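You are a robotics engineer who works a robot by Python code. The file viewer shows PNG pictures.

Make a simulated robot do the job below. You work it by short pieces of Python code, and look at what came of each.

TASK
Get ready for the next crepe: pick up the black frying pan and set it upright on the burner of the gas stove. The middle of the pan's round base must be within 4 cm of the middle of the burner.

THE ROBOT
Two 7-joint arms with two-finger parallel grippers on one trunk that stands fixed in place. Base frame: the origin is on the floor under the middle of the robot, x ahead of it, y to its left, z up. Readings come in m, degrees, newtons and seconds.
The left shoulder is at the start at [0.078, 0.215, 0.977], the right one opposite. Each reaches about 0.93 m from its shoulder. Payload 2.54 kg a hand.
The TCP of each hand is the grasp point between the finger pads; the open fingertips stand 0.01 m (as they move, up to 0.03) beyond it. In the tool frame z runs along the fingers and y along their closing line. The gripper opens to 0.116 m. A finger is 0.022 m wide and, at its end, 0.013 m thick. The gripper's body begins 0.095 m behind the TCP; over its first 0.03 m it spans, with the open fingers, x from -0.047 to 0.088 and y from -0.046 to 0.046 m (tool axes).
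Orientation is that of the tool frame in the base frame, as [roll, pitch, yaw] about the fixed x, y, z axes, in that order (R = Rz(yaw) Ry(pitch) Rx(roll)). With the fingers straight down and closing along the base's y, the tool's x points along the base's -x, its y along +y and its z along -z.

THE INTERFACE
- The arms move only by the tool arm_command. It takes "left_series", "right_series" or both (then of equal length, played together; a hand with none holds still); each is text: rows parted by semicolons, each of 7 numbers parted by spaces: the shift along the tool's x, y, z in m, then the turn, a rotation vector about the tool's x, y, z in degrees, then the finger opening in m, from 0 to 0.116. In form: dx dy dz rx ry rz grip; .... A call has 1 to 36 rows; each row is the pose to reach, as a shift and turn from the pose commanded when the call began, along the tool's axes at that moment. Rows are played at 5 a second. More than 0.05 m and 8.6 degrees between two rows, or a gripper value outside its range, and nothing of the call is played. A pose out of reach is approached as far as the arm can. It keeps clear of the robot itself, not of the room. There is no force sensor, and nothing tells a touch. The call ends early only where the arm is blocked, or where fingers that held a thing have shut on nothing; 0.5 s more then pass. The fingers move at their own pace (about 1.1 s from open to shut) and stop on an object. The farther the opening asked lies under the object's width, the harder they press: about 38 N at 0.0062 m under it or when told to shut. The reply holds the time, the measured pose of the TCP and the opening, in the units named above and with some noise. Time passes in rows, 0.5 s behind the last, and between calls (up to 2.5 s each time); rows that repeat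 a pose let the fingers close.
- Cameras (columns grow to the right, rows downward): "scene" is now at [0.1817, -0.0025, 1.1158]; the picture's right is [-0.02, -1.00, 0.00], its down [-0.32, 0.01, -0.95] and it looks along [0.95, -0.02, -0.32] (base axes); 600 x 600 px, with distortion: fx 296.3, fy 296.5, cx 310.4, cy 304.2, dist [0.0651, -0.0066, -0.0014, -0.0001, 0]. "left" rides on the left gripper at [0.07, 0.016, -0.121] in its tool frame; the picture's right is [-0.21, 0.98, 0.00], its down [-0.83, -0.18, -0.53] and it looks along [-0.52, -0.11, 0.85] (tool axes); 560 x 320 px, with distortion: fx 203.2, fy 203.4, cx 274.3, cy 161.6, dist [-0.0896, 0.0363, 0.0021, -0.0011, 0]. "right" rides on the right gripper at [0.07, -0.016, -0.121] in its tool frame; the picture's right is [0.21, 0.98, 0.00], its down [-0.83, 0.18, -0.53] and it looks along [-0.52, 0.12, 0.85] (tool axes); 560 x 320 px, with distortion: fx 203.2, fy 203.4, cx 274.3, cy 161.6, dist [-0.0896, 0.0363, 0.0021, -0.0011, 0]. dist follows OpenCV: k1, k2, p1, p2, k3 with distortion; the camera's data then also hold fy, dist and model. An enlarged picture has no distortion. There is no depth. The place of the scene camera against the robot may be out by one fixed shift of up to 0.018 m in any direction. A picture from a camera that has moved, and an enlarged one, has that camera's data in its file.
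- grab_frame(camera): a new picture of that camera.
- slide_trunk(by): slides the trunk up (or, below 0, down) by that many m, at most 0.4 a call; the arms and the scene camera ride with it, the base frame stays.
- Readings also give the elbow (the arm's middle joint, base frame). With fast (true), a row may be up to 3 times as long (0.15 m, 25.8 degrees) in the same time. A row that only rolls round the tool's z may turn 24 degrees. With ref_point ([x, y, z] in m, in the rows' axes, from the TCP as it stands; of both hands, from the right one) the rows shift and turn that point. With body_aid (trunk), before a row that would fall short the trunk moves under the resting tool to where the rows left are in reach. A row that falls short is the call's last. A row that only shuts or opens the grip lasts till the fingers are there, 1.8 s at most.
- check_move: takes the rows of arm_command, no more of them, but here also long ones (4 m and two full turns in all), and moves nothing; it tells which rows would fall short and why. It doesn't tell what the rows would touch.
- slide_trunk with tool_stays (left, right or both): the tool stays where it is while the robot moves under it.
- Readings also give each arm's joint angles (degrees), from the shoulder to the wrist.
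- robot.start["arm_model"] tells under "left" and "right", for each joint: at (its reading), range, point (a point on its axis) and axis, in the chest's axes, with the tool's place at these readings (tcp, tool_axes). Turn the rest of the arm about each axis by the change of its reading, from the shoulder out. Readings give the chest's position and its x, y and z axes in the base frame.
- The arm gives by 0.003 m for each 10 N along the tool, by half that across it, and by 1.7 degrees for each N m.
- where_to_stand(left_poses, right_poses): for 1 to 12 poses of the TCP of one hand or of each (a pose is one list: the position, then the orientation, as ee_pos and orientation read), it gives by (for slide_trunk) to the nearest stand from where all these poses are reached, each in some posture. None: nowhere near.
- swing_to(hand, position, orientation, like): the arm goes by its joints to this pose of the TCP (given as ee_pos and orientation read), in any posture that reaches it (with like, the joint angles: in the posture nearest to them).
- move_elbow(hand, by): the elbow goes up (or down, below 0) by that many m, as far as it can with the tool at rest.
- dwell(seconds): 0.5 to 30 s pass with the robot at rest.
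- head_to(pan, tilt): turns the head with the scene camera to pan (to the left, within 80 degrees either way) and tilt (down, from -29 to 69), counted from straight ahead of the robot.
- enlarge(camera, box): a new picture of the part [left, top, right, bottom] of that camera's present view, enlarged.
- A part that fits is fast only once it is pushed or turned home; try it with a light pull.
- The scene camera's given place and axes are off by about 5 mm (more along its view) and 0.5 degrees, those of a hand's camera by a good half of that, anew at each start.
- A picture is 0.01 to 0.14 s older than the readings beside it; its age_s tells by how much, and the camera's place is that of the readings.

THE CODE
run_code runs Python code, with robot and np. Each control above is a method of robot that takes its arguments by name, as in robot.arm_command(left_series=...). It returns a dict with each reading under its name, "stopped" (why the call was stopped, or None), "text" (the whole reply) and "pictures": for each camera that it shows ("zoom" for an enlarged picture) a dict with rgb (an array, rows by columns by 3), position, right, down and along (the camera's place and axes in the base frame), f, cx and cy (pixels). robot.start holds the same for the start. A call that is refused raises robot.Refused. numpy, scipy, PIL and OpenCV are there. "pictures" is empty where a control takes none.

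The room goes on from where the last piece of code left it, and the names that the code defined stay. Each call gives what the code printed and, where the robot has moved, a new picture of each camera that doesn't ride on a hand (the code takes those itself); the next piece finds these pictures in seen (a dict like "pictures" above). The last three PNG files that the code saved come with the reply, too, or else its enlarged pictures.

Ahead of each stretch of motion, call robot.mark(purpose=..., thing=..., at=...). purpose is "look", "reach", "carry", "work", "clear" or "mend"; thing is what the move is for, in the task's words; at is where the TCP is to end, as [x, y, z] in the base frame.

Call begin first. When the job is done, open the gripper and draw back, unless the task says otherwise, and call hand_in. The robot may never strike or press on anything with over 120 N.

Request:
begin()

```text
The code runs in /workdir/runs/start0.
clock: 0.0
left_ee_pos: [0.4386, 0.1967, 1.1838]
left_orientation: [-180.0, 0.0, -180.0]
left_grip_width: 0.1159
left_joint angles: [158.3, 31.4, -120.0, 75.4, -38.4, 115.2, -139.8]
left_elbow: [0.1998, 0.3798, 1.2609]
right_ee_pos: [0.4533, -0.1608, 1.1841]
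right_orientation: [180.0, 0.1, 179.9]
right_grip_width: 0.1162
right_joint angles: [153.7, 27.4, -114.7, 72.0, -39.5, 115.2, -136.2]
right_elbow: [0.2261, -0.3597, 1.2612]
trunk travel left (down, up): [-0.214, 0.075]
chest position: [0.0485, -0.0002, 0.9765]
chest axes: [[1.0, -0.0002, 0.0], [0.0002, 1.0, 0.0], [0.0, 0.0, 1.0]]
head pan, tilt: [-1.3, 18.5]
at 0 s; pictures: scene
```

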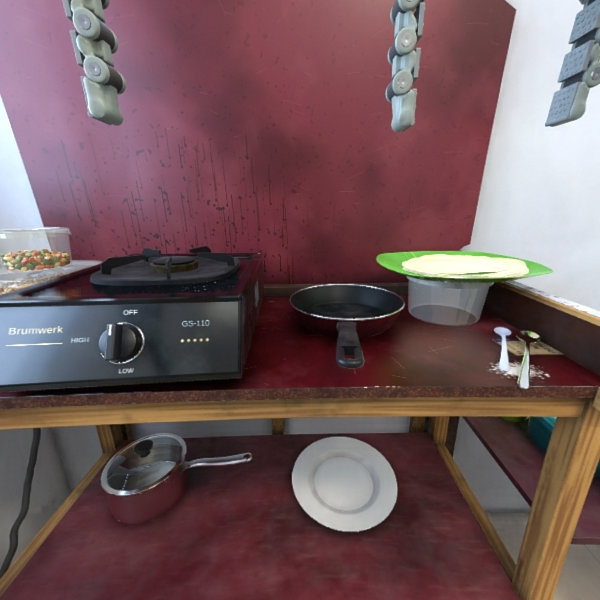

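```python
from PIL import Image
import json
print(robot.start.keys())
print({k:v for k,v in robot.start.items() if k not in('pictures','text')})
p=robot.start['pictures']['scene']
print({k:v for k,v in p.items() if k!='rgb'})
S0=p
L0=robot.grab_frame(camera='left')['pictures']['left']
R0=robot.grab_frame(camera='right')['pictures']['right']
for n,q in(('L0',L0),('R0',R0)):
    print({k:v for k,v in q.items() if k!='rgb'})
    Image.fromarray(q['rgb']).resize((1120,640),Image.LANCZOS).save(n+'.png')
Image.fromarray(p['rgb']).resize((1200,1200),Image.LANCZOS).save('S0.png')
```

```text
dict_keys(['stopped', 'text', 'clock', 'left_ee_pos', 'left_orientation', 'left_grip_width', 'left_joint angles', 'left_elbow', 'right_ee_pos', 'right_orientation', 'right_grip_width', 'right_joint angles', 'right_elbow', 'trunk travel left (down, up)', 'chest position', 'chest axes', 'head pan, tilt', 'pictures', 'arm_model'])
{'stopped': None, 'clock': 0.0, 'left_ee_pos': [0.4386, 0.1967, 1.1838], 'left_orientation': [-180.0, 0.0, -180.0], 'left_grip_width': 0.1159, 'left_joint angles': [158.3, 31.4, -120.0, 75.4, -38.4, 115.2, -139.8], 'left_elbow': [0.1998, 0.3798, 1.2609], 'right_ee_pos': [0.4533, -0.1608, 1.1841], 'right_orientation': [180.0, 0.1, 179.9], 'right_grip_width': 0.1162, 'right_joint angles': [153.7, 27.4, -114.7, 72.0, -39.5, 115.2, -136.2], 'right_elbow': [0.2261, -0.3597, 1.2612], 'trunk travel left (down, up)': [-0.214, 0.075], 'chest position': [0.0485, -0.0002, 0.9765], 'chest axes': [[1.0, -0.0002, 0.0], [0.0002, 1.0, 0.0], [0.0, 0.0, 1.0]], 'head pan, tilt': [-1.3, 18.5], 'arm_model': {'left': {'at': [158.26, 31.37, -120.01, 75.43, -38.44, 115.16, -139.76], 'range': [[-66.0, 170.0], [-23.0, 147.0], [-147.0, 147.0], [2.0, 144.0], [-164.0, 164.0], [-115.0, 115.0], [-172.0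, 172.0]], 'point': [[0.03, 0.1506, 0.0], [0.03, 0.215, 0.0], [0.0632, 0.2697, 0.0833], [0.1533, 0.3824, 0.2822], [0.2315, 0.3326, 0.3427], [0.3912, 0.1974, 0.4411], [0.3912, 0.1974, 0.3861]], 'axis': [[0.0, -1.0, 0.0], [-0.9289, 0.0, 0.3705], [-0.3163, -0.5205, -0.7931], [0.7078, 0.4271, -0.5626], [-0.6909, 0.5846, -0.4254], [0.646, 0.7634, 0.0], [-0.0002, 0.0002, 1.0]], 'slides': [False, False, False, False, False, False, False], 'tcp': [0.3912, 0.1974, 0.2061], 'tool_axes': [[-1.0, -0.0001, -0.0002], [-0.0001, 1.0, -0.0002], [0.0002, -0.0002, -1.0]]}, 'right': {'at': [153.68, 27.44, -114.69, 72.03, -39.51, 115.16, -136.23], 'range': [[-66.0, 170.0], [-23.0, 147.0], [-147.0, 147.0], [2.0, 144.0], [-164.0, 164.0], [-115.0, 115.0], [-172.0, 172.0]], 'point': [[0.03, -0.1506, 0.0], [0.03, -0.215, 0.0], [0.0713, -0.2634, 0.0835], [0.1789, -0.3602, 0.2822], [0.2541, -0.3059, 0.3426], [0.4054, -0.1615, 0.4411], [0.4054, -0.1614, 0.3861]], 'axis': [[0.0, -1.0, 0.0], [0.8963, 0.0, -0.4434], [0.3935, -0.4609, 0.7955], [-0.7291, 0.3706, 0.5754], [0.6541, 0.6248, 0.4263], [-0.6907, 0.7232, -0.0002], [0.001, 0.0008, -1.0]], 'slides': [False, False, False, False, False, False, False], 'tcp': [0.4056, -0.1613, 0.2061], 'tool_axes': [[-1.0, 0.0015, -0.001], [0.0015, 1.0, 0.0008], [0.001, 0.0008, -1.0]]}}}
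{'position': array([ 0.1817, -0.0025,  1.1158]), 'right': array([-0.0224, -0.9997,  0.    ]), 'down': array([-0.3165,  0.0071, -0.9486]), 'along': array([ 0.9483, -0.0212, -0.3166]), 'f': 296.3, 'cx': 310.4, 'cy': 304.2, 'fy': 296.5, 'dist': array([ 0.0651, -0.0066, -0.0014, -0.0001,  0.    ]), 'model': 'radial', 'age_s': 0.039}
{'position': array([0.3684, 0.2129, 1.306 ]), 'right': array([ 2.144e-01,  9.768e-01, -1.000e-04]), 'down': array([ 0.8257, -0.1812,  0.5341]), 'along': array([ 0.5217, -0.1146, -0.8454]), 'f': 203.2, 'cx': 274.3, 'cy': 161.6, 'fy': 203.4, 'dist': array([-0.0896,  0.0363,  0.0021, -0.0011,  0.    ]), 'model': 'radial', 'age_s': 0.026}
{'position': array([ 0.3842, -0.1775,  1.3043]), 'right': array([-2.130e-01,  9.771e-01, -3.000e-04]), 'down': array([0.8254, 0.1801, 0.535 ]), 'along': array([ 0.5228,  0.1137, -0.8448]), 'f': 203.2, 'cx': 274.3, 'cy': 161.6, 'fy': 203.4, 'dist': array([-0.0896,  0.0363,  0.0021, -0.0011,  0.    ]), 'model': 'radial', 'age_s': 0.036}
at 0 s; pictures: L0.png, R0.png, S0.png
```

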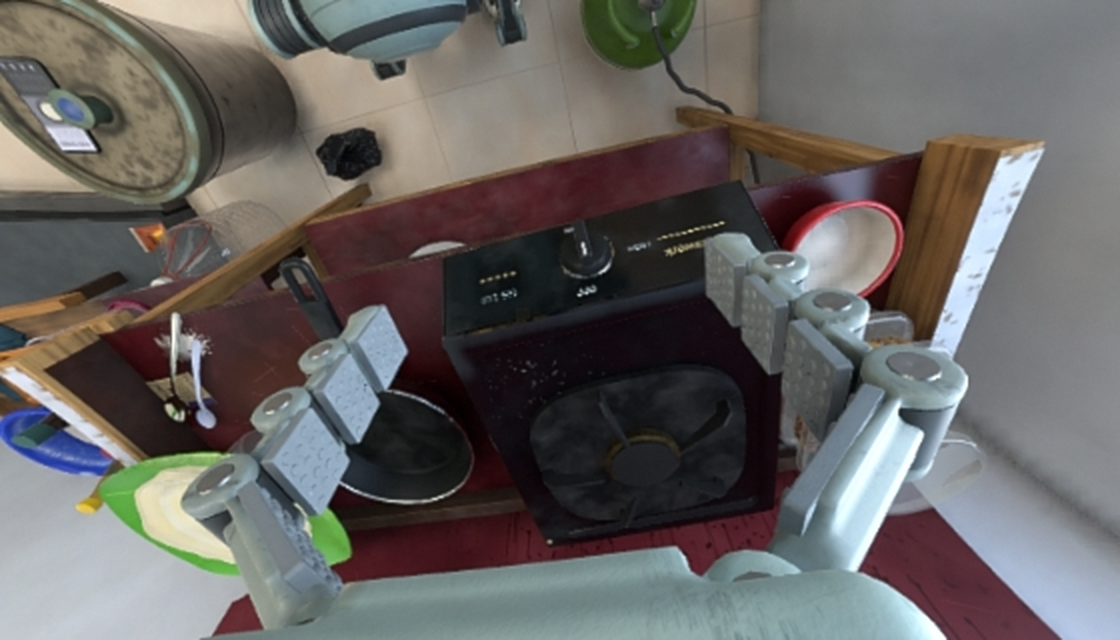

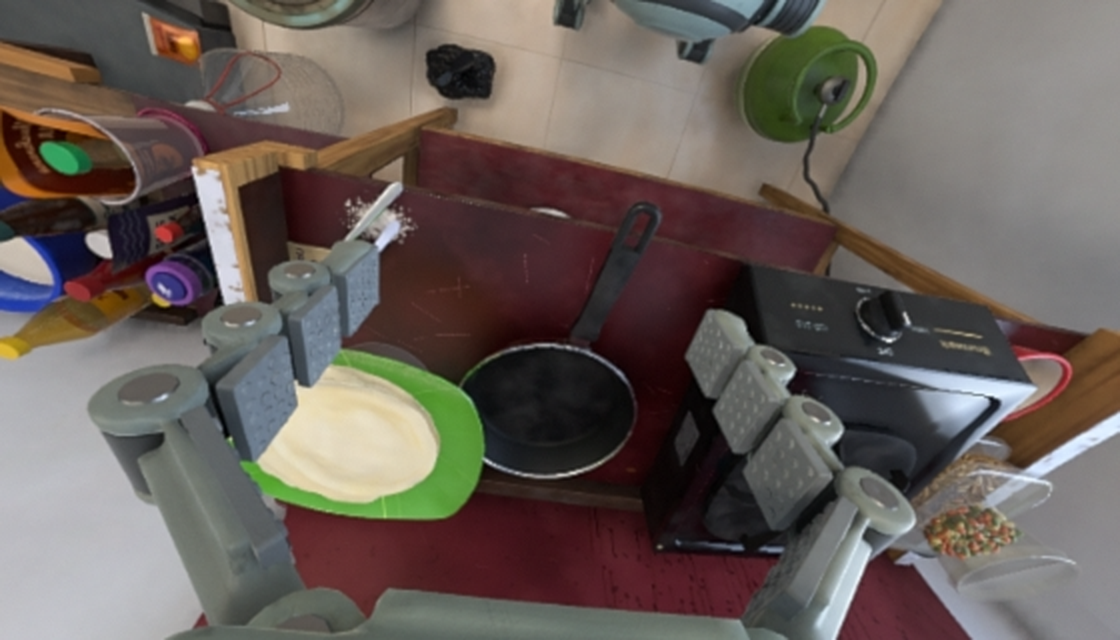

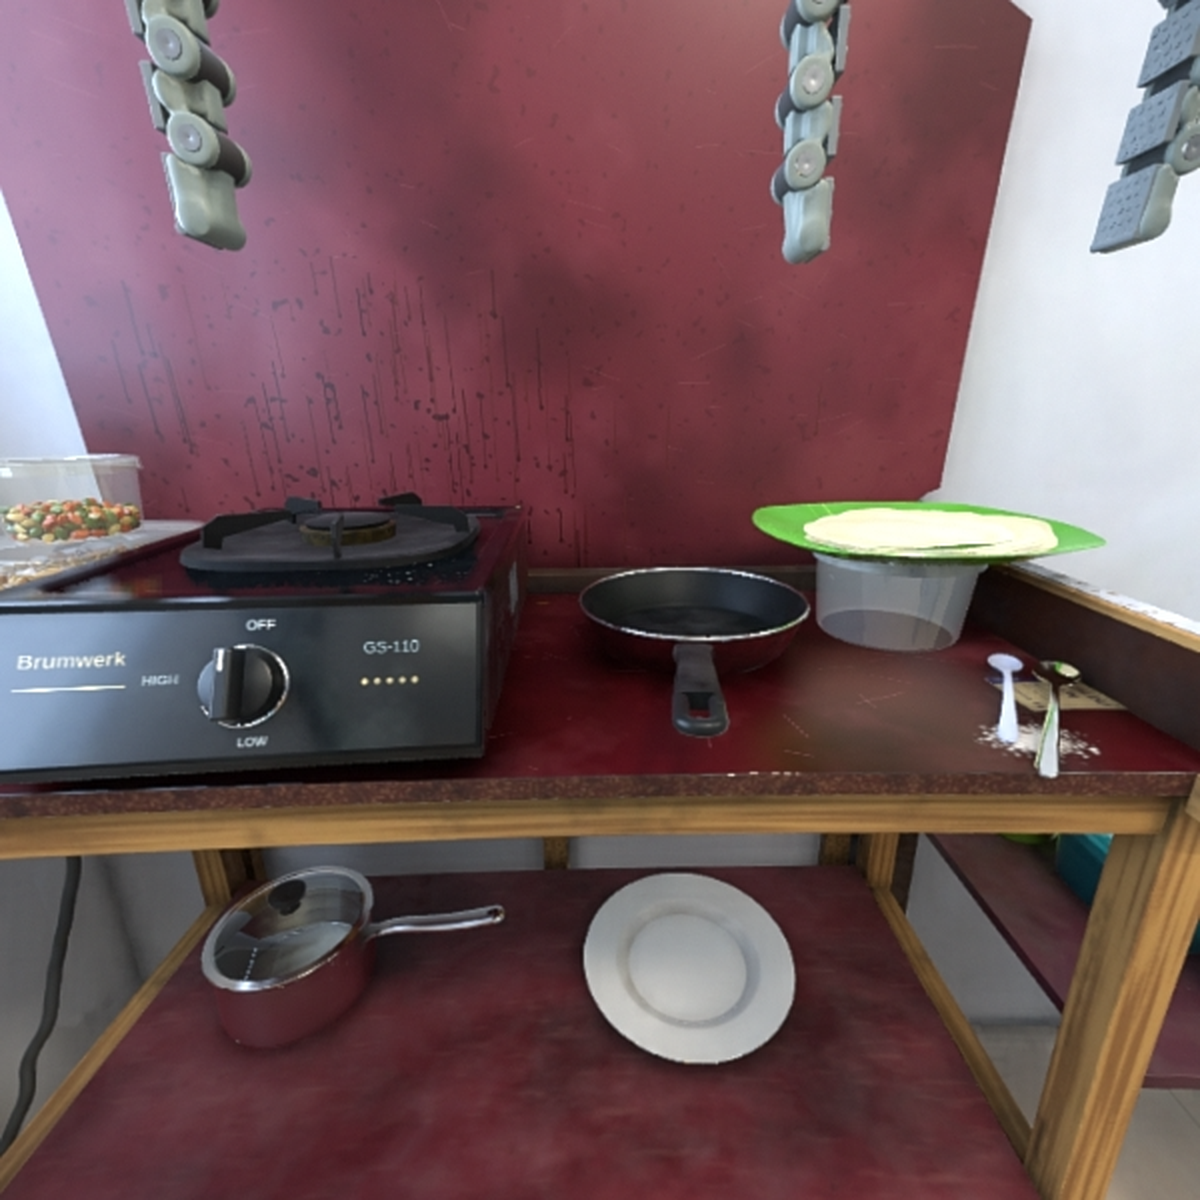

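```python
def enl(cam,box,name):
    r=robot.enlarge(camera=cam,box=box)
    z=r['pictures']['zoom']
    Image.fromarray(z['rgb']).save(name+'.png')
    print(name,z['rgb'].shape,{k:v for k,v in z.items() if k!='rgb'})
    return z
Zs_pan=enl('scene',[280,260,420,400],'Zs_pan')
Zr_pan=enl('right',[210,90,360,250],'Zr_pan')
Zl_pan=enl('left',[120,115,260,265],'Zl_pan')
```

```text
Zs_pan (600, 600, 3) {'position': array([ 0.1817, -0.0025,  1.1158]), 'right': array([-0.0224, -0.9997,  0.    ]), 'down': array([-0.3165,  0.0071, -0.9486]), 'along': array([ 0.9483, -0.0212, -0.3166]), 'f': 1277.3, 'cx': 131.2, 'cy': 189.6, 'age_s': 0.039}
Zr_pan (318, 560, 3) {'position': array([ 0.3842, -0.1775,  1.3043]), 'right': array([-2.130e-01,  9.771e-01, -3.000e-04]), 'down': array([0.8254, 0.1801, 0.535 ]), 'along': array([ 0.5228,  0.1137, -0.8448]), 'f': 393.3, 'cx': 257.9, 'cy': 142.4, 'age_s': 0.036}
Zl_pan (318, 560, 3) {'position': array([0.3684, 0.2129, 1.306 ]), 'right': array([ 2.144e-01,  9.768e-01, -1.000e-04]), 'down': array([ 0.8257, -0.1812,  0.5341]), 'along': array([ 0.5217, -0.1146, -0.8454]), 'f': 411.6, 'cx': 458.3, 'cy': 99.2, 'age_s': 0.026}
at 0 s; pictures: Zs_pan.png, Zr_pan.png, Zl_pan.png
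```

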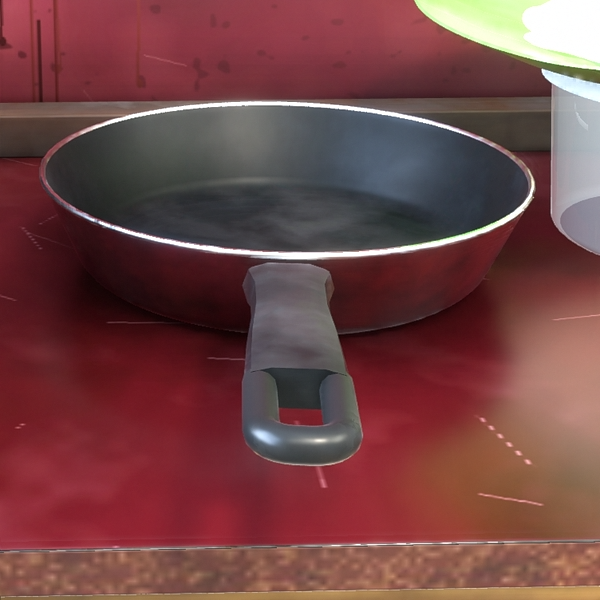

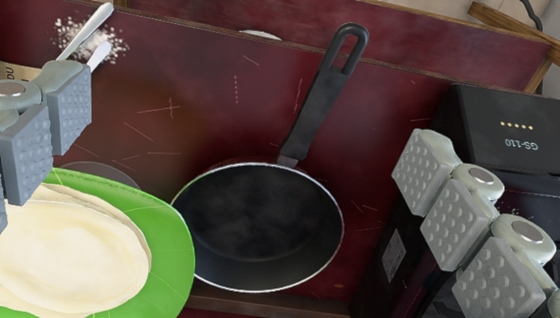

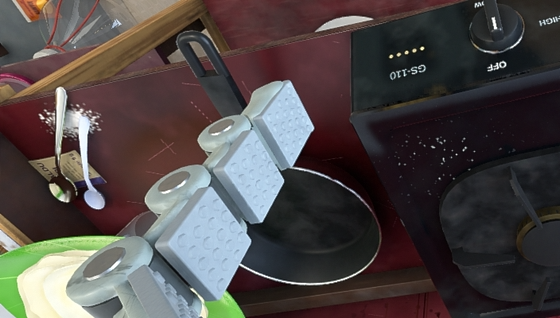

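```python
def enl(cam,box,name,scale=2):
    r=robot.enlarge(camera=cam,box=box)
    z=r['pictures']['zoom']
    im=Image.fromarray(z['rgb']); im.resize((im.width*scale,im.height*scale),Image.LANCZOS).save(name+'.png')
    print(name,z['rgb'].shape,{k:v for k,v in z.items() if k in('f','cx','cy','fy')})
    return z
Zr_h=enl('right',[230,95,380,180],'Zr_h')
Zr_p=enl('right',[195,160,355,251],'Zr_p')
Zl_b=enl('left',[235,175,405,272],'Zl_b')
```

```text
Zr_h (318, 560, 3) {'f': 737.1, 'cx': 163.0, 'cy': 250.2}
Zr_p (318, 560, 3) {'f': 692.1, 'cx': 276.8, 'cy': 5.8}
Zl_b (318, 560, 3) {'f': 633.7, 'cx': 128.4, 'cy': -41.8}
at 0 s; pictures: Zr_h.png, Zr_p.png, Zl_b.png
```

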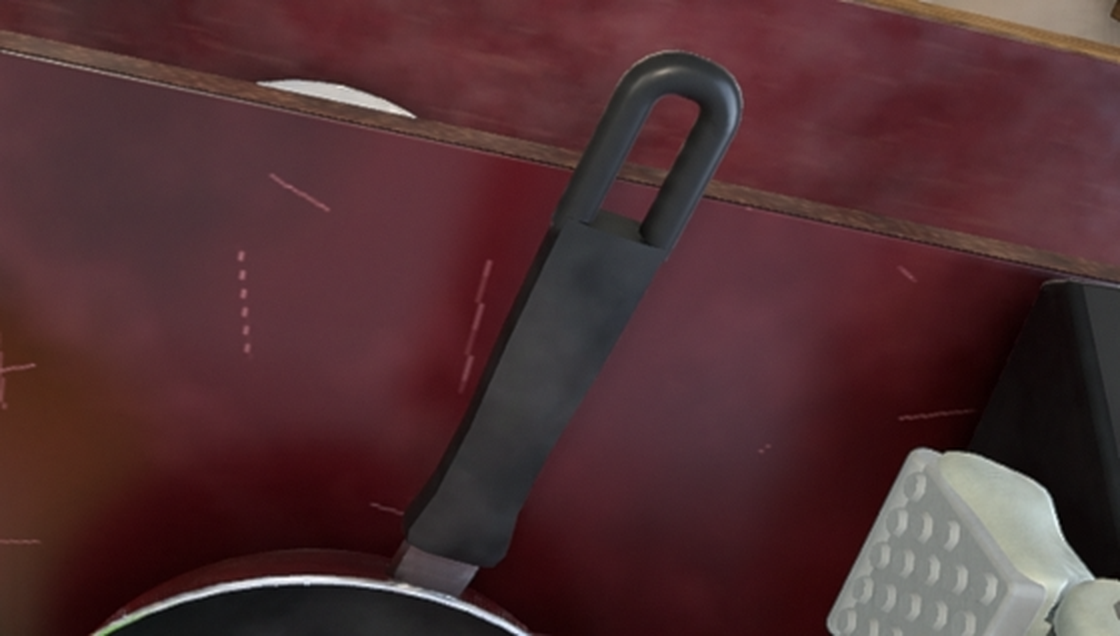

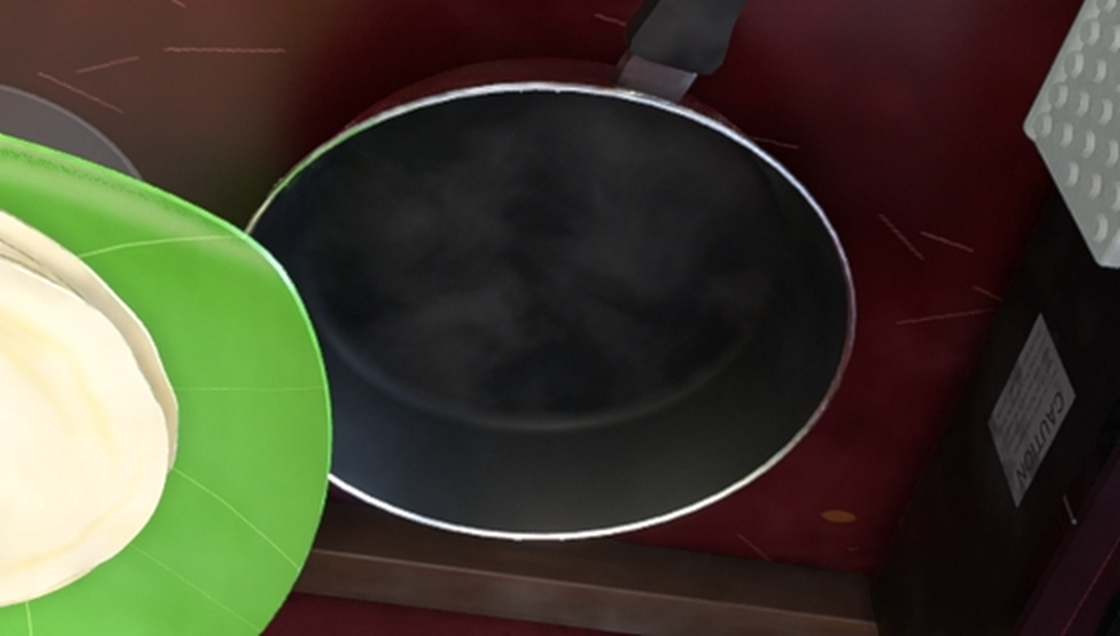

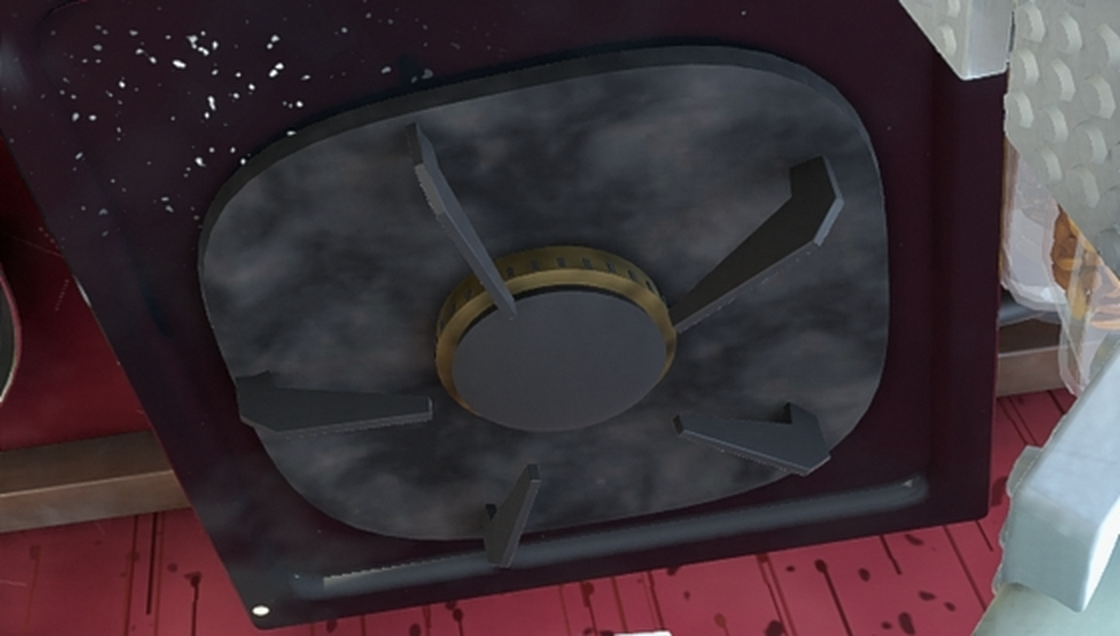

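```python
Zs_b=enl('scene',[80,190,270,380],'Zs_b')
Zs_g=enl('scene',[340,210,560,430],'Zs_g')
Zl_h=enl('left',[105,120,205,177],'Zl_h')
```

```text
Zs_b (600, 600, 3) {'f': 944.5, 'cx': 718.2, 'cy': 359.4}
Zs_g (600, 600, 3) {'f': 816.1, 'cx': -71.1, 'cy': 257.1}
Zl_h (318, 560, 3) {'f': 1057.1, 'cx': 923.8, 'cy': 232.3}
at 0 s; pictures: Zs_b.png, Zs_g.png, Zl_h.png
```

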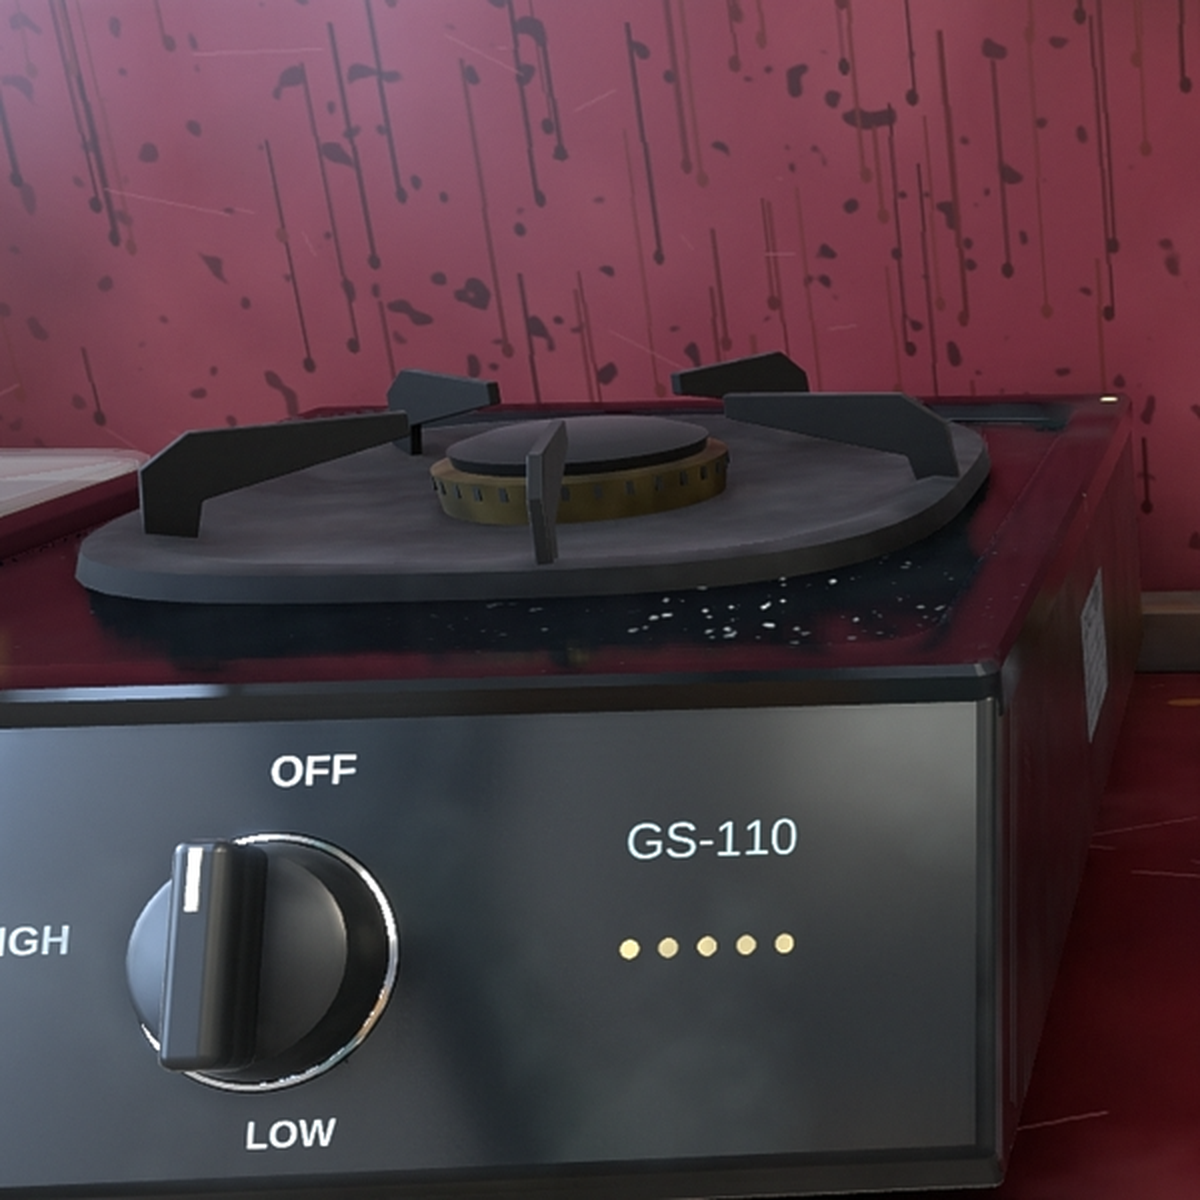

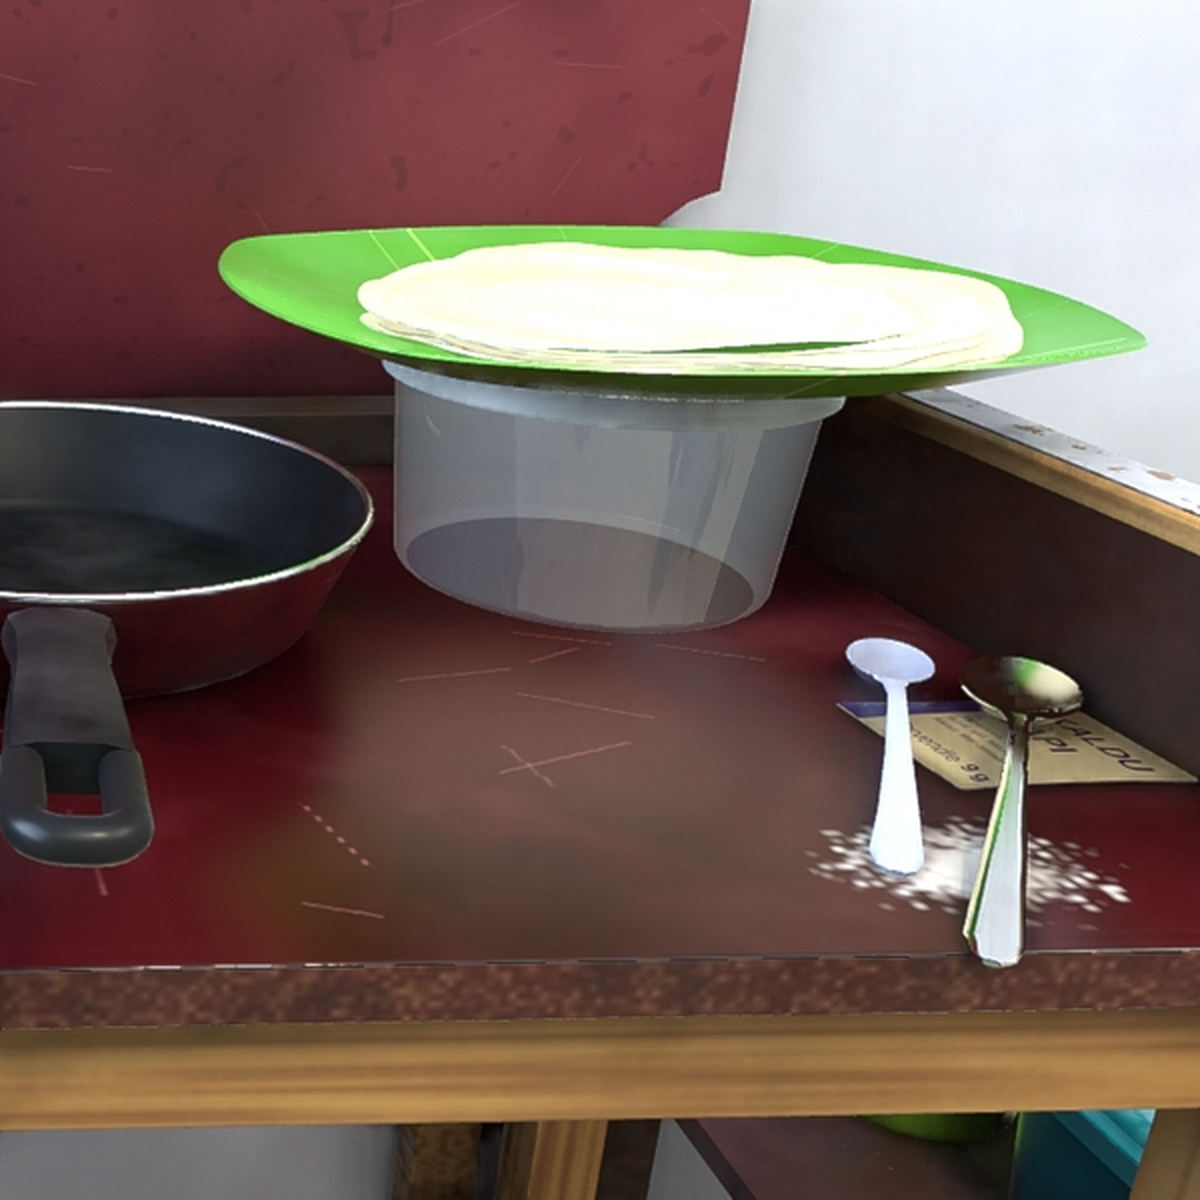

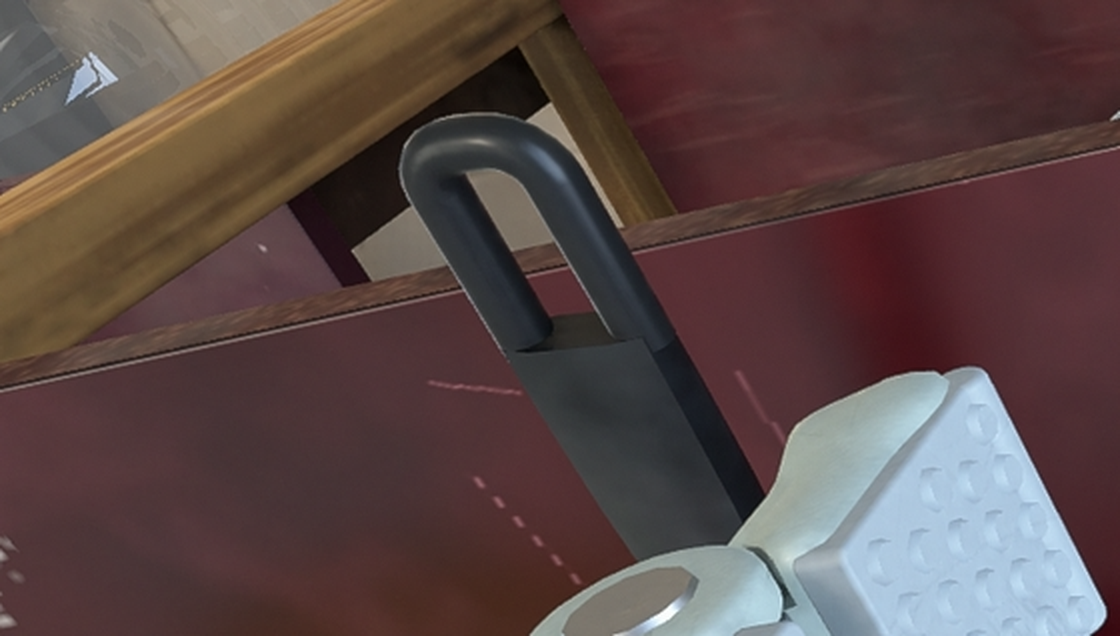

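```python
import cv2
from scipy.optimize import least_squares
from scipy.spatial.transform import Rotation as Rot
np.set_printoptions(precision=4,suppress=True)
def ray(p,u,v,s=1):
    u=(u+0.5)/s-0.5; v=(v+0.5)/s-0.5
    fy=p.get('fy',p['f'])
    if p.get('dist') is not None:
        K=np.array([[p['f'],0,p['cx']],[0,fy,p['cy']],[0,0,1]])
        x,y=cv2.undistortPoints(np.array([[[u,v]]],float),K,np.array(p['dist'],float))[0,0]
    else:
        x=(u-p['cx'])/p['f']; y=(v-p['cy'])/fy
    d=np.array(p['right'])*x+np.array(p['down'])*y+np.array(p['along'])
    return np.array(p['position'],float),d/np.linalg.norm(d)
def proj(p,X,s=1):
    X=np.atleast_2d(X)-np.array(p['position'])
    c=np.stack([X@np.array(p['right']),X@np.array(p['down']),X@np.array(p['along'])],1)
    fy=p.get('fy',p['f'])
    K=np.array([[p['f'],0,p['cx']],[0,fy,p['cy']],[0,0,1]])
    d=np.array(p['dist'],float) if p.get('dist') is not None else np.zeros(5)
    uv=cv2.projectPoints(c.reshape(-1,1,3),np.zeros(3),np.zeros(3),K,d)[0].reshape(-1,2)
    return (uv+0.5)*s-0.5
def tri(*rays):
    A=np.zeros((3,3));b=np.zeros(3)
    for o,d in rays:
        M=np.eye(3)-np.outer(d,d);A+=M;b+=M@o
    X=np.linalg.solve(A,b)
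    return X,np.array([np.linalg.norm(np.cross(X-o,d)) for o,d in rays])
def onz(r,z):
    o,d=r;return o+d*(z-o[2])/d[2]
pts={
'scrA':[(Zr_h,270,175),(Zl_h,429,382),(Zs_g,384,916)],
'dash':[(Zr_h,241,252),(Zl_h,476,478),(Zs_g,368,864)],
'scrA2':[(Zr_h,329,210),(Zs_g,302,903)],
'dash2':[(Zr_h,247,353),(Zs_g,304,806)],
'scrB':[(Zr_p,284,50),(Zs_g,398,681)],
'scrB2':[(Zr_p,165,49),(Zs_g,510,668)],
'hcornR':[(Zr_h,559,224),(Zl_h,510,351),(Zs_g,136,750)],
'hcornL':[(Zr_h,667,251),(Zl_h,645,339),(Zs_g,8,745)],
'slot end':[(Zr_h,679,95),(Zl_h,487,168)],
'hend':[(Zr_h,690,72),(Zl_h,470,140),(Zs_g,80,838)],
'prongFront tip':[(Zl_b,514,314),(Zs_b,560,421)],
'prongLeft tip':[(Zl_b,679,332),(Zs_b,405,411)],
'prongRight tip':[(Zl_b,431,414),(Zs_b,726,394)],
'prongBL tip':[(Zl_b,679,431),(Zs_b,496,382)],
'prongBR tip':[(Zl_b,535,480),(Zs_b,675,374)],
'prongLeft out':[(Zl_b,819,243),(Zs_b,188,432)],
'prongRight out':[(Zl_b,280,431),(Zs_b,903,394)],
'prongBL out':[(Zl_b,806,472),(Zs_b,408,370)],
'prongBR out':[(Zl_b,505,565),(Zs_b,778,352)],
'prongFront out':[(Zl_b,440,213),(Zs_b,537,455)],
'cap':[(Zl_b,560,360),(Zs_b,578,440)],
}
for k,v in pts.items():
    rs=[ray(p,u,w,2) for p,u,w in v]
    print(k,*tri(*rs), tri(*rs[:2]) if len(rs)>2 else '')
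```

```text
scrA [ 0.5374 -0.1541  0.8867] [0.0078 0.0029 0.0101] (array([ 0.5376, -0.1615,  0.8809]), array([0.0002, 0.0002]))
dash [ 0.5631 -0.1581  0.8865] [0.0077 0.0028 0.01  ] (array([ 0.5637, -0.1654,  0.8809]), array([0.0003, 0.0003]))
scrA2 [ 0.5486 -0.1344  0.8819] [0.0086 0.0086] 
dash2 [ 0.6014 -0.1498  0.8814] [0.0085 0.0085] 
scrB [ 0.6882 -0.207   0.8817] [0.0085 0.0085] 
scrB2 [ 0.6967 -0.2496  0.8826] [0.0088 0.0088] 
hcornR [ 0.5109 -0.0816  0.9472] [0.0073 0.0032 0.0093] (array([ 0.5113, -0.088 ,  0.9424]), array([0.0008, 0.0008]))
hcornL [ 0.5121 -0.0527  0.9487] [0.0071 0.0029 0.0092] (array([ 0.5126, -0.0588,  0.9447]), array([0.0001, 0.0001]))
slot end [ 0.4733 -0.0694  0.9441] [0.0003 0.0003] 
hend [ 0.4674 -0.0624  0.9497] [0.0078 0.0025 0.0095] (array([ 0.4673, -0.0688,  0.9447]), array([0.0004, 0.0004]))
prongFront tip [0.7023 0.2245 1.0303] [0.0011 0.0011] 
prongLeft tip [0.7224 0.276  1.03  ] [0.0013 0.0013] 
prongRight tip [0.7433 0.1922 1.0319] [0.002 0.002] 
prongBL tip [0.7737 0.2736 1.0306] [0.001 0.001] 
prongBR tip [0.7882 0.223  1.0315] [0.0021 0.0021] 
prongLeft out [0.6924 0.3195 1.029 ] [0.0005 0.0005] 
prongRight out [0.7414 0.1402 1.032 ] [0.0018 0.0018] 
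prongBL out [0.8081 0.3171 1.0296] [0.0013 0.0013] 
prongBR out [0.8387 0.2065 1.0316] [0.0018 0.0018] 
prongFront out [0.6514 0.2082 1.0308] [0.0019 0.0019] 
cap [0.7439 0.238  1.0179] [0.0013 0.0013]
at 0 s; pictures: none, as the robot has not moved
```

```python
Zr_s=enl('right',[360,125,530,222],'Zr_s')
Zl_s=enl('left',[210,85,390,187],'Zl_s')
Zl_p=enl('left',[100,185,270,290],'Zl_p')
```

```text
Zr_s (318, 560, 3) {'f': 625.9, 'cx': -268.6, 'cy': 122.1}
Zl_s (318, 560, 3) {'f': 610.9, 'cx': 197.4, 'cy': 240.0}
Zl_p (318, 560, 3) {'f': 581.6, 'cx': 548.4, 'cy': -67.0}
at 0 s; pictures: Zr_s.png, Zl_s.png, Zl_p.png
```

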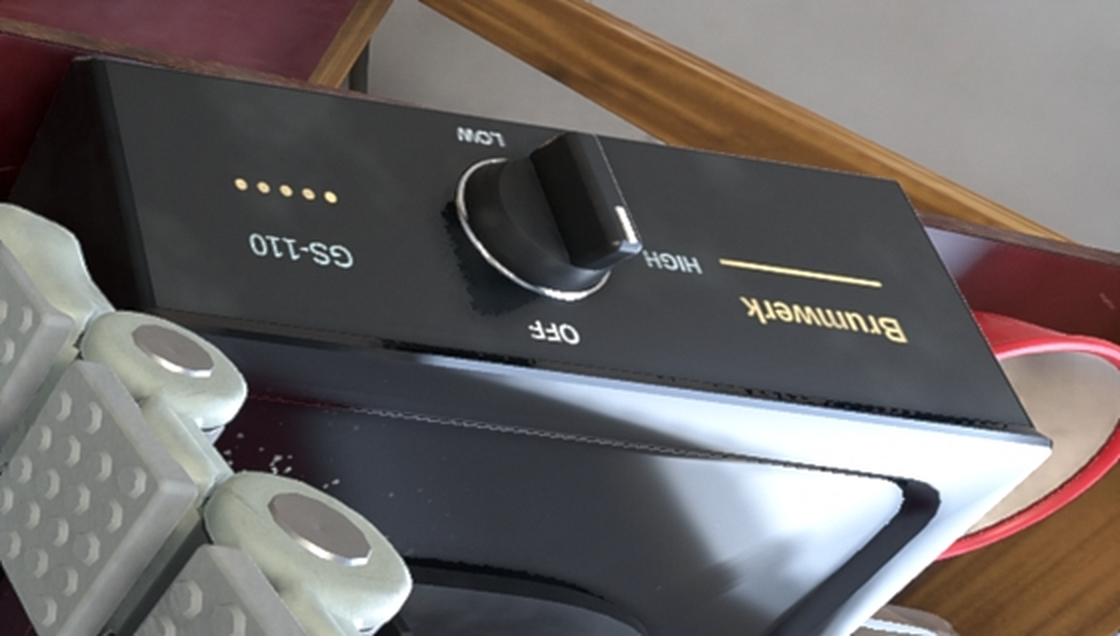

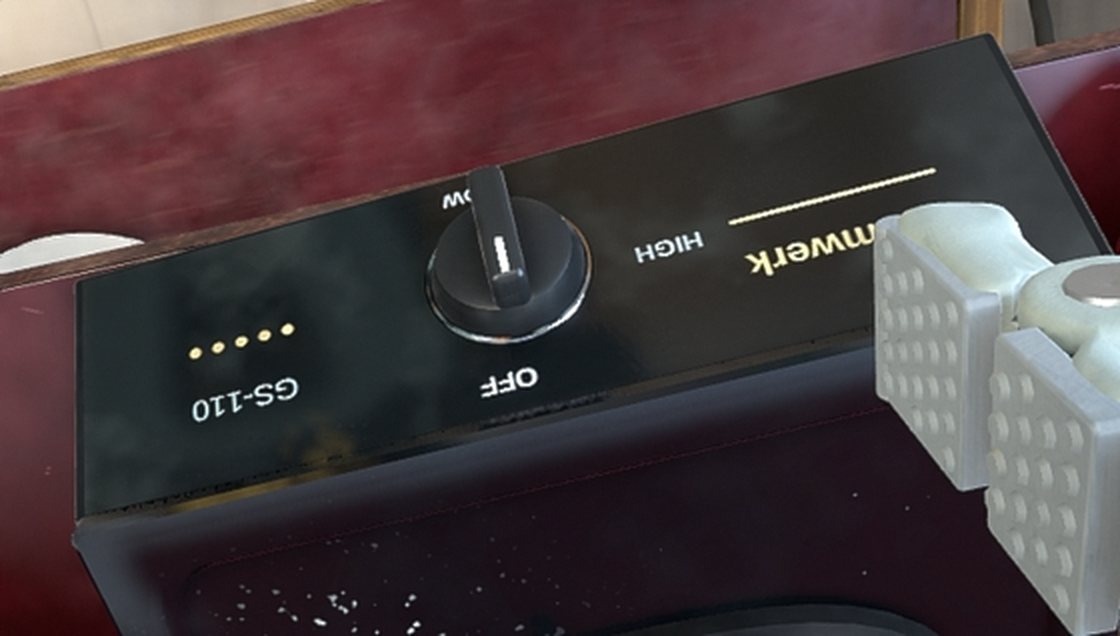

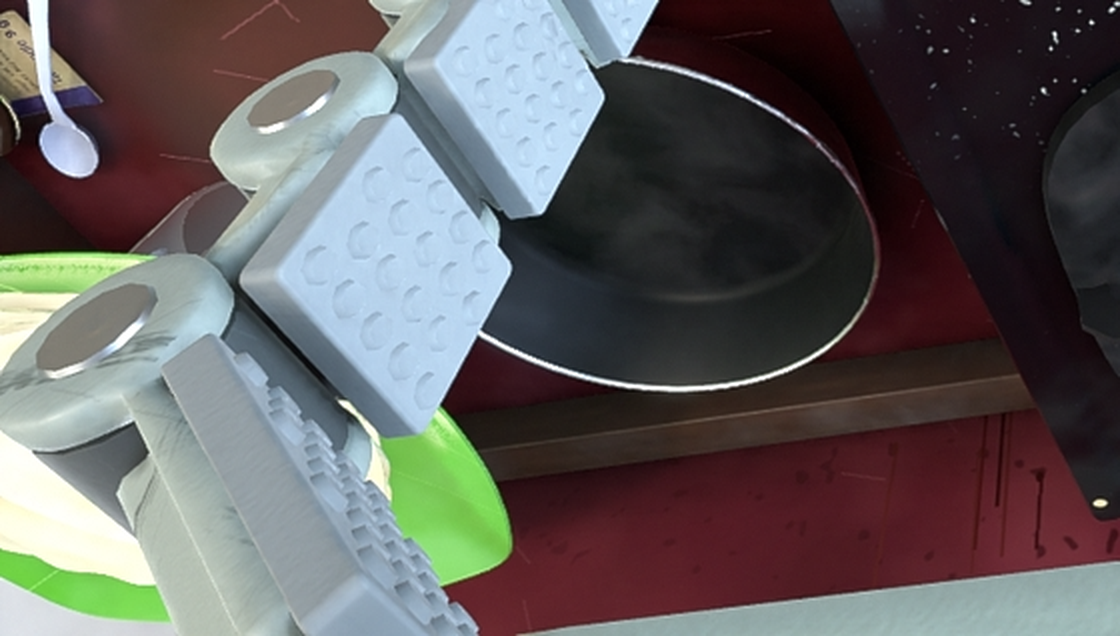

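```python
pts.update({
'dot5':[(Zr_s,241,184),(Zl_s,195,353),(Zs_b,785,943)],
'dot1':[(Zr_s,331,197),(Zl_s,288,329),(Zs_b,629,949)],
'lineA':[(Zr_s,721,261),(Zl_s,730,222)],
'lineB':[(Zr_s,881,284),(Zl_s,935,170)],
'knobmark':[(Zr_s,625,225),(Zl_s,501,254),(Zs_b,193,879)],
'backdot':[(Zl_b,261,610),(Zs_b,1109,399)],
})
def camname(p):
    return 's' if abs(p['position'][1])<0.05 else ('l' if p['position'][1]>0 else 'r')
def adj(p,par):
    q=dict(p);R=Rot.from_rotvec(par[3:6]).as_matrix()
    q['position']=np.array(p['position'])+par[:3]
    for k in('right','down','along'):q[k]=R@np.array(p[k])
    return q
use=[k for k in pts if k not in('hend','slot end','cap')]
def res(x):
    P={'s':x[:6],'l':x[6:12],'r':x[12:18]}
    out=[]
    for k in use:
        rs=[ray(adj(p,P[camname(p)]),u,v,2) for p,u,v in pts[k]]
        X,_=tri(*rs)
        for o,d in rs: out+=list(np.cross(X-o,d)/0.0006)
    out+=list(x[:3]/0.012)+list(x[3:6]/np.radians(0.5))
    for i in(6,12): out+=list(x[i:i+3]/0.002)+list(x[i+3:i+6]/np.radians(0.25))
    return np.array(out)
sol=least_squares(res,np.zeros(18));x=sol.x
PAR={'s':x[:6],'l':x[6:12],'r':x[12:18]}
for k,v in PAR.items():print(k,v[:3],np.degrees(v[3:]))
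A=lambda p:adj(p,PAR[camname(p)])
W={}
for k,v in pts.items():
    W[k],e=tri(*[ray(A(p),u,w,2) for p,u,w in v]);print(k,W[k],e)
rim=[(Zr_p,2,[(250,228),(290,175),(350,132),(430,101),(530,86),(620,92),(720,127),(790,178),(835,240),(852,310),(835,385),(790,447),(720,495),(640,525),(540,538),(440,526),(380,505),(332,478)]),
(Zl_p,2,[(630,60),(700,77),(780,114),(845,172),(876,250),(860,312),(810,358),(750,381),(680,389),(600,381),(530,360),(482,334)]),
(Zs_pan,1,[(42,173),(70,138),(130,116),(200,105),(270,103),(350,108),(430,122),(500,149),(533,188),(505,220),(440,243),(360,253),(290,255),(220,250),(150,239),(80,213)])]
def rres(x):
    out=[]
    for p,s,L in rim:
        for u,v in L:
            r=ray(A(p),u,v,s);X=onz(r,x[2])
            out.append((np.linalg.norm(X[:2]-x[:2])-x[3])*abs(r[1][2]))
    return np.array(out)
so=least_squares(rres,[0.73,-0.1,0.93,0.1]);print('rim',so.x,np.abs(so.fun).max())
RIM=so.x
tips=np.array([W[k] for k in W if 'prong' in k and 'tip' in k]);outs=np.array([W[k] for k in W if 'prong' in k and 'out' in k])
print(tips.mean(0),outs.mean(0))
```

```text
s [-0.0131 -0.0144  0.0028] [-0.0192  0.2448  0.179 ]
l [ 0.0002 -0.0001  0.0011] [ 0.0035  0.0081 -0.0255]
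r [ 0.0001  0.0005 -0.0011] [-0.0958 -0.0971 -0.035 ]
scrA [ 0.5378 -0.1619  0.8817] [0.0002 0.0002 0.0001]
dash [ 0.5638 -0.1659  0.8816] [0.0003 0.0003 0.0002]
scrA2 [ 0.5447 -0.1423  0.8814] [0. 0.]
dash2 [ 0.5972 -0.1576  0.8814] [0. 0.]
scrB [ 0.6831 -0.2143  0.8823] [0.0001 0.0001]
scrB2 [ 0.6914 -0.2568  0.8831] [0.0001 0.0001]
hcornR [ 0.5114 -0.0885  0.9436] [0.0007 0.001  0.0004]
hcornL [ 0.5129 -0.0591  0.945 ] [0.0003 0.0004 0.0005]
slot end [ 0.4736 -0.07    0.9446] [0.0002 0.0002]
hend [ 0.4676 -0.0692  0.9458] [0.0006 0.0002 0.0004]
prongFront tip [0.7104 0.2232 1.0261] [0.0006 0.0006]
prongLeft tip [0.7301 0.276  1.0262] [0.0001 0.0001]
prongRight tip [0.7534 0.1899 1.0273] [0. 0.]
prongBL tip [0.7829 0.2734 1.0265] [0.0003 0.0003]
prongBR tip [0.7989 0.2216 1.027 ] [0.0004 0.0004]
prongLeft out [0.6984 0.3205 1.0256] [0.0002 0.0002]
prongRight out [0.7525 0.1361 1.0269] [0.0006 0.0006]
prongBL out [0.8173 0.318  1.0258] [0.0002 0.0002]
prongBR out [0.8514 0.2045 1.0268] [0.0001 0.0001]
prongFront out [0.6584 0.2066 1.0266] [0.0003 0.0003]
cap [0.7533 0.2371 1.0131] [0.0002 0.0002]
dot5 [0.5274 0.1113 0.9492] [0.0002 0.0002 0.0002]
dot1 [0.5257 0.1429 0.9489] [0.0002 0.0002 0.0002]
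lineA [0.5196 0.2839 0.9502] [0. 0.]
lineB [0.5165 0.3449 0.9495] [0.0002 0.0002]
knobmark [0.5051 0.2141 0.9741] [0.0002 0.0002 0.0002]
backdot [0.9064 0.0962 1.0012] [0.0002 0.0002]
rim [ 0.7593 -0.1022  0.9306  0.1168] 0.0011715630817052737
[0.7551 0.2368 1.0266] [0.7556 0.2371 1.0264]
at 0 s; pictures: none, as the robot has not moved
```

```python
def T(*v): 
    return tri(*[ray(A(p),u,w,s) for p,u,w,s in v])
print('root top mid',T((Zr_h,453,560,2),(Zs_pan,289,264,1)))
print('root R',T((Zr_h,408,540,2),(Zs_pan,331,272,1)))
print('root L',T((Zr_h,503,563,2),(Zs_pan,248,270,1)))
# plate outline by silhouettes
edge=[(0,133),(70,155),(140,180),(200,207),(250,235),(285,272),(310,325),(328,390),(331,450),(322,520),(300,575),(262,630)]
edgeL=[(440,407),(470,445),(495,490),(511,535),(505,560),(480,574),(442,586)]
for z in(0.99,1.0,1.01,1.02,1.03):
    E=np.array([onz(ray(A(Zr_p),u,v,2),z) for u,v in edge])
    EL=np.array([onz(ray(A(Zl_p),u,v,2),z) for u,v in edgeL])
    print(z,proj(A(Zs_g),E,2).round().tolist(),proj(A(Zs_g),EL,2).round().tolist())
print('stove front right top',T((Zl_s,76,538,2),(Zs_b,995,668,2)))
print('stove back right top',T((Zl_b,252,628,2),(Zs_b,1130,396,2)))
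print('ledge base',onz(ray(A(Zr_p),870,575,2),0.8815),onz(ray(A(Zs_g),370,465,2),0.8815))
print('table edge',onz(ray(A(Zr_h),0,52,2),0.8815),onz(ray(A(Zr_h),1040,268,2),0.8815))
print('pan base',[onz(ray(A(Zs_pan),u,v,1),0.8825) for u,v in[(345,334),(420,320),(480,285),(240,332),(150,313)]])
```

```text
root top mid (array([ 0.6264, -0.0863,  0.9332]), array([0.0006, 0.0006]))
root R (array([ 0.623 , -0.1016,  0.9314]), array([0.0012, 0.0012]))
root L (array([ 0.6256, -0.0704,  0.9311]), array([0.0006, 0.0006]))
0.99 [[681.0, 402.0], [613.0, 399.0], [542.0, 396.0], [477.0, 391.0], [420.0, 385.0], [371.0, 376.0], [322.0, 361.0], [274.0, 343.0], [242.0, 326.0], [215.0, 307.0], [207.0, 291.0], [212.0, 275.0]] [[267.0, 315.0], [251.0, 300.0], [245.0, 283.0], [250.0, 266.0], [270.0, 258.0], [306.0, 254.0], [357.0, 252.0]]
1.0 [[690.0, 377.0], [622.0, 375.0], [551.0, 371.0], [487.0, 367.0], [431.0, 361.0], [382.0, 353.0], [333.0, 339.0], [285.0, 322.0], [253.0, 306.0], [226.0, 288.0], [217.0, 273.0], [221.0, 258.0]] [[244.0, 296.0], [230.0, 282.0], [225.0, 266.0], [231.0, 250.0], [252.0, 242.0], [288.0, 239.0], [338.0, 236.0]]
1.01 [[699.0, 351.0], [631.0, 349.0], [562.0, 346.0], [498.0, 341.0], [442.0, 336.0], [393.0, 328.0], [345.0, 316.0], [296.0, 300.0], [264.0, 285.0], [236.0, 268.0], [227.0, 255.0], [231.0, 241.0]] [[221.0, 276.0], [207.0, 263.0], [204.0, 248.0], [211.0, 233.0], [232.0, 226.0], [268.0, 223.0], [318.0, 220.0]]
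1.02 [[708.0, 324.0], [642.0, 322.0], [572.0, 319.0], [510.0, 315.0], [454.0, 310.0], [405.0, 303.0], [357.0, 291.0], [308.0, 277.0], [275.0, 263.0], [248.0, 247.0], [238.0, 235.0], [242.0, 222.0]] [[196.0, 255.0], [184.0, 243.0], [182.0, 229.0], [190.0, 215.0], [211.0, 209.0], [247.0, 205.0], [297.0, 203.0]]
1.03 [[718.0, 296.0], [652.0, 294.0], [584.0, 291.0], [521.0, 287.0], [466.0, 283.0], [418.0, 276.0], [370.0, 266.0], [321.0, 252.0], [288.0, 240.0], [260.0, 226.0], [250.0, 214.0], [253.0, 202.0]] [[170.0, 233.0], [159.0, 221.0], [158.0, 209.0], [167.0, 196.0], [189.0, 190.0], [225.0, 187.0], [275.0, 185.0]]
stove front right top (array([0.5581, 0.0705, 0.9989]), array([0., 0.]))
stove back right top (array([0.92  , 0.0896, 1.0006]), array([0.0007, 0.0007]))
ledge base [0.9302 0.0978 0.8815] [ 0.9415 -0.2868  0.8815]
table edge [ 0.5185 -0.2437  0.8815] [0.5164 0.0753 0.8815]
pan base [array([ 0.6697, -0.1191,  0.8825]), array([ 0.6835, -0.1549,  0.8825]), array([ 0.7225, -0.1925,  0.8825]), array([ 0.6725, -0.0739,  0.8825]), array([ 0.6932, -0.0355,  0.8825])]
at 0 s; pictures: none, as the robot has not moved
```

```python
E=np.array([onz(ray(A(Zr_p),u,v,2),1.001) for u,v in edge]);print(E)
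EL=np.array([onz(ray(A(Zl_p),u,v,2),1.001) for u,v in edgeL]);print(EL)
print('tub',[onz(ray(A(Zs_g),u,v,2),0.882) for u,v in[(396,555),(440,592),(520,620),(640,633),(760,610)]])
# handle outline seen from right cam
for (u,v) in [(559,224),(530,300),(497,380),(465,450),(440,495),(420,520),(410,540)]:
    print('R',u,v,onz(ray(A(Zr_h),u,v,2),0.944-0.012*(v-224)/316))
for (u,v) in [(667,252),(625,330),(580,405),(545,465),(520,515),(512,545),(503,563)]:
    print('L',u,v,onz(ray(A(Zr_h),u,v,2),0.944-0.012*(v-252)/311))
Zs_h=enl('scene',[322,312,380,370],'Zs_h')
Zr_h2=enl('right',[265,135,345,180],'Zr_h2')
```

```text
[[ 0.6429 -0.2769  1.001 ]
 [ 0.6465 -0.2579  1.001 ]
 [ 0.6513 -0.2385  1.001 ]
 [ 0.6577 -0.2213  1.001 ]
 [ 0.6651 -0.2063  1.001 ]
 [ 0.6773 -0.1949  1.001 ]
 [ 0.6972 -0.1851  1.001 ]
 [ 0.7241 -0.1763  1.001 ]
 [ 0.7516 -0.1718  1.001 ]
 [ 0.7871 -0.1703  1.001 ]
 [ 0.8183 -0.1741  1.001 ]
 [ 0.8529 -0.1838  1.001 ]]
[[ 0.7703 -0.1721  1.001 ]
 [ 0.7995 -0.1735  1.001 ]
 [ 0.8354 -0.1801  1.001 ]
 [ 0.8732 -0.1916  1.001 ]
 [ 0.8938 -0.2056  1.001 ]
 [ 0.9034 -0.2243  1.001 ]
 [ 0.91   -0.2491  1.001 ]]
tub [array([ 0.8104, -0.256 ,  0.882 ]), array([ 0.7677, -0.2594,  0.882 ]), array([ 0.7382, -0.2794,  0.882 ]), array([ 0.7248, -0.319 ,  0.882 ]), array([ 0.7465, -0.3761,  0.882 ])]
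R 559 224 [ 0.512  -0.0887  0.944 ]
R 530 300 [ 0.5353 -0.0892  0.9411]
R 497 380 [ 0.5619 -0.0906  0.9381]
R 465 450 [ 0.5872 -0.0928  0.9354]
R 440 495 [ 0.6046 -0.0956  0.9337]
R 420 520 [ 0.615  -0.099   0.9328]
R 410 540 [ 0.6232 -0.1     0.932 ]
L 667 252 [ 0.5134 -0.059   0.944 ]
L 625 330 [ 0.5384 -0.0616  0.941 ]
L 580 405 [ 0.5646 -0.0656  0.9381]
L 545 465 [ 0.5869 -0.0688  0.9358]
L 520 515 [ 0.6062 -0.0705  0.9339]
L 512 545 [ 0.6179 -0.0695  0.9327]
L 503 563 [ 0.6253 -0.0701  0.932 ]
Zs_h (600, 600, 3) {'f': 3071.3, 'cx': -119.9, 'cy': -80.4}
Zr_h2 (318, 560, 3) {'f': 1405.0, 'cx': 64.3, 'cy': 188.2}
at 0 s; pictures: Zs_h.png, Zr_h2.png
```

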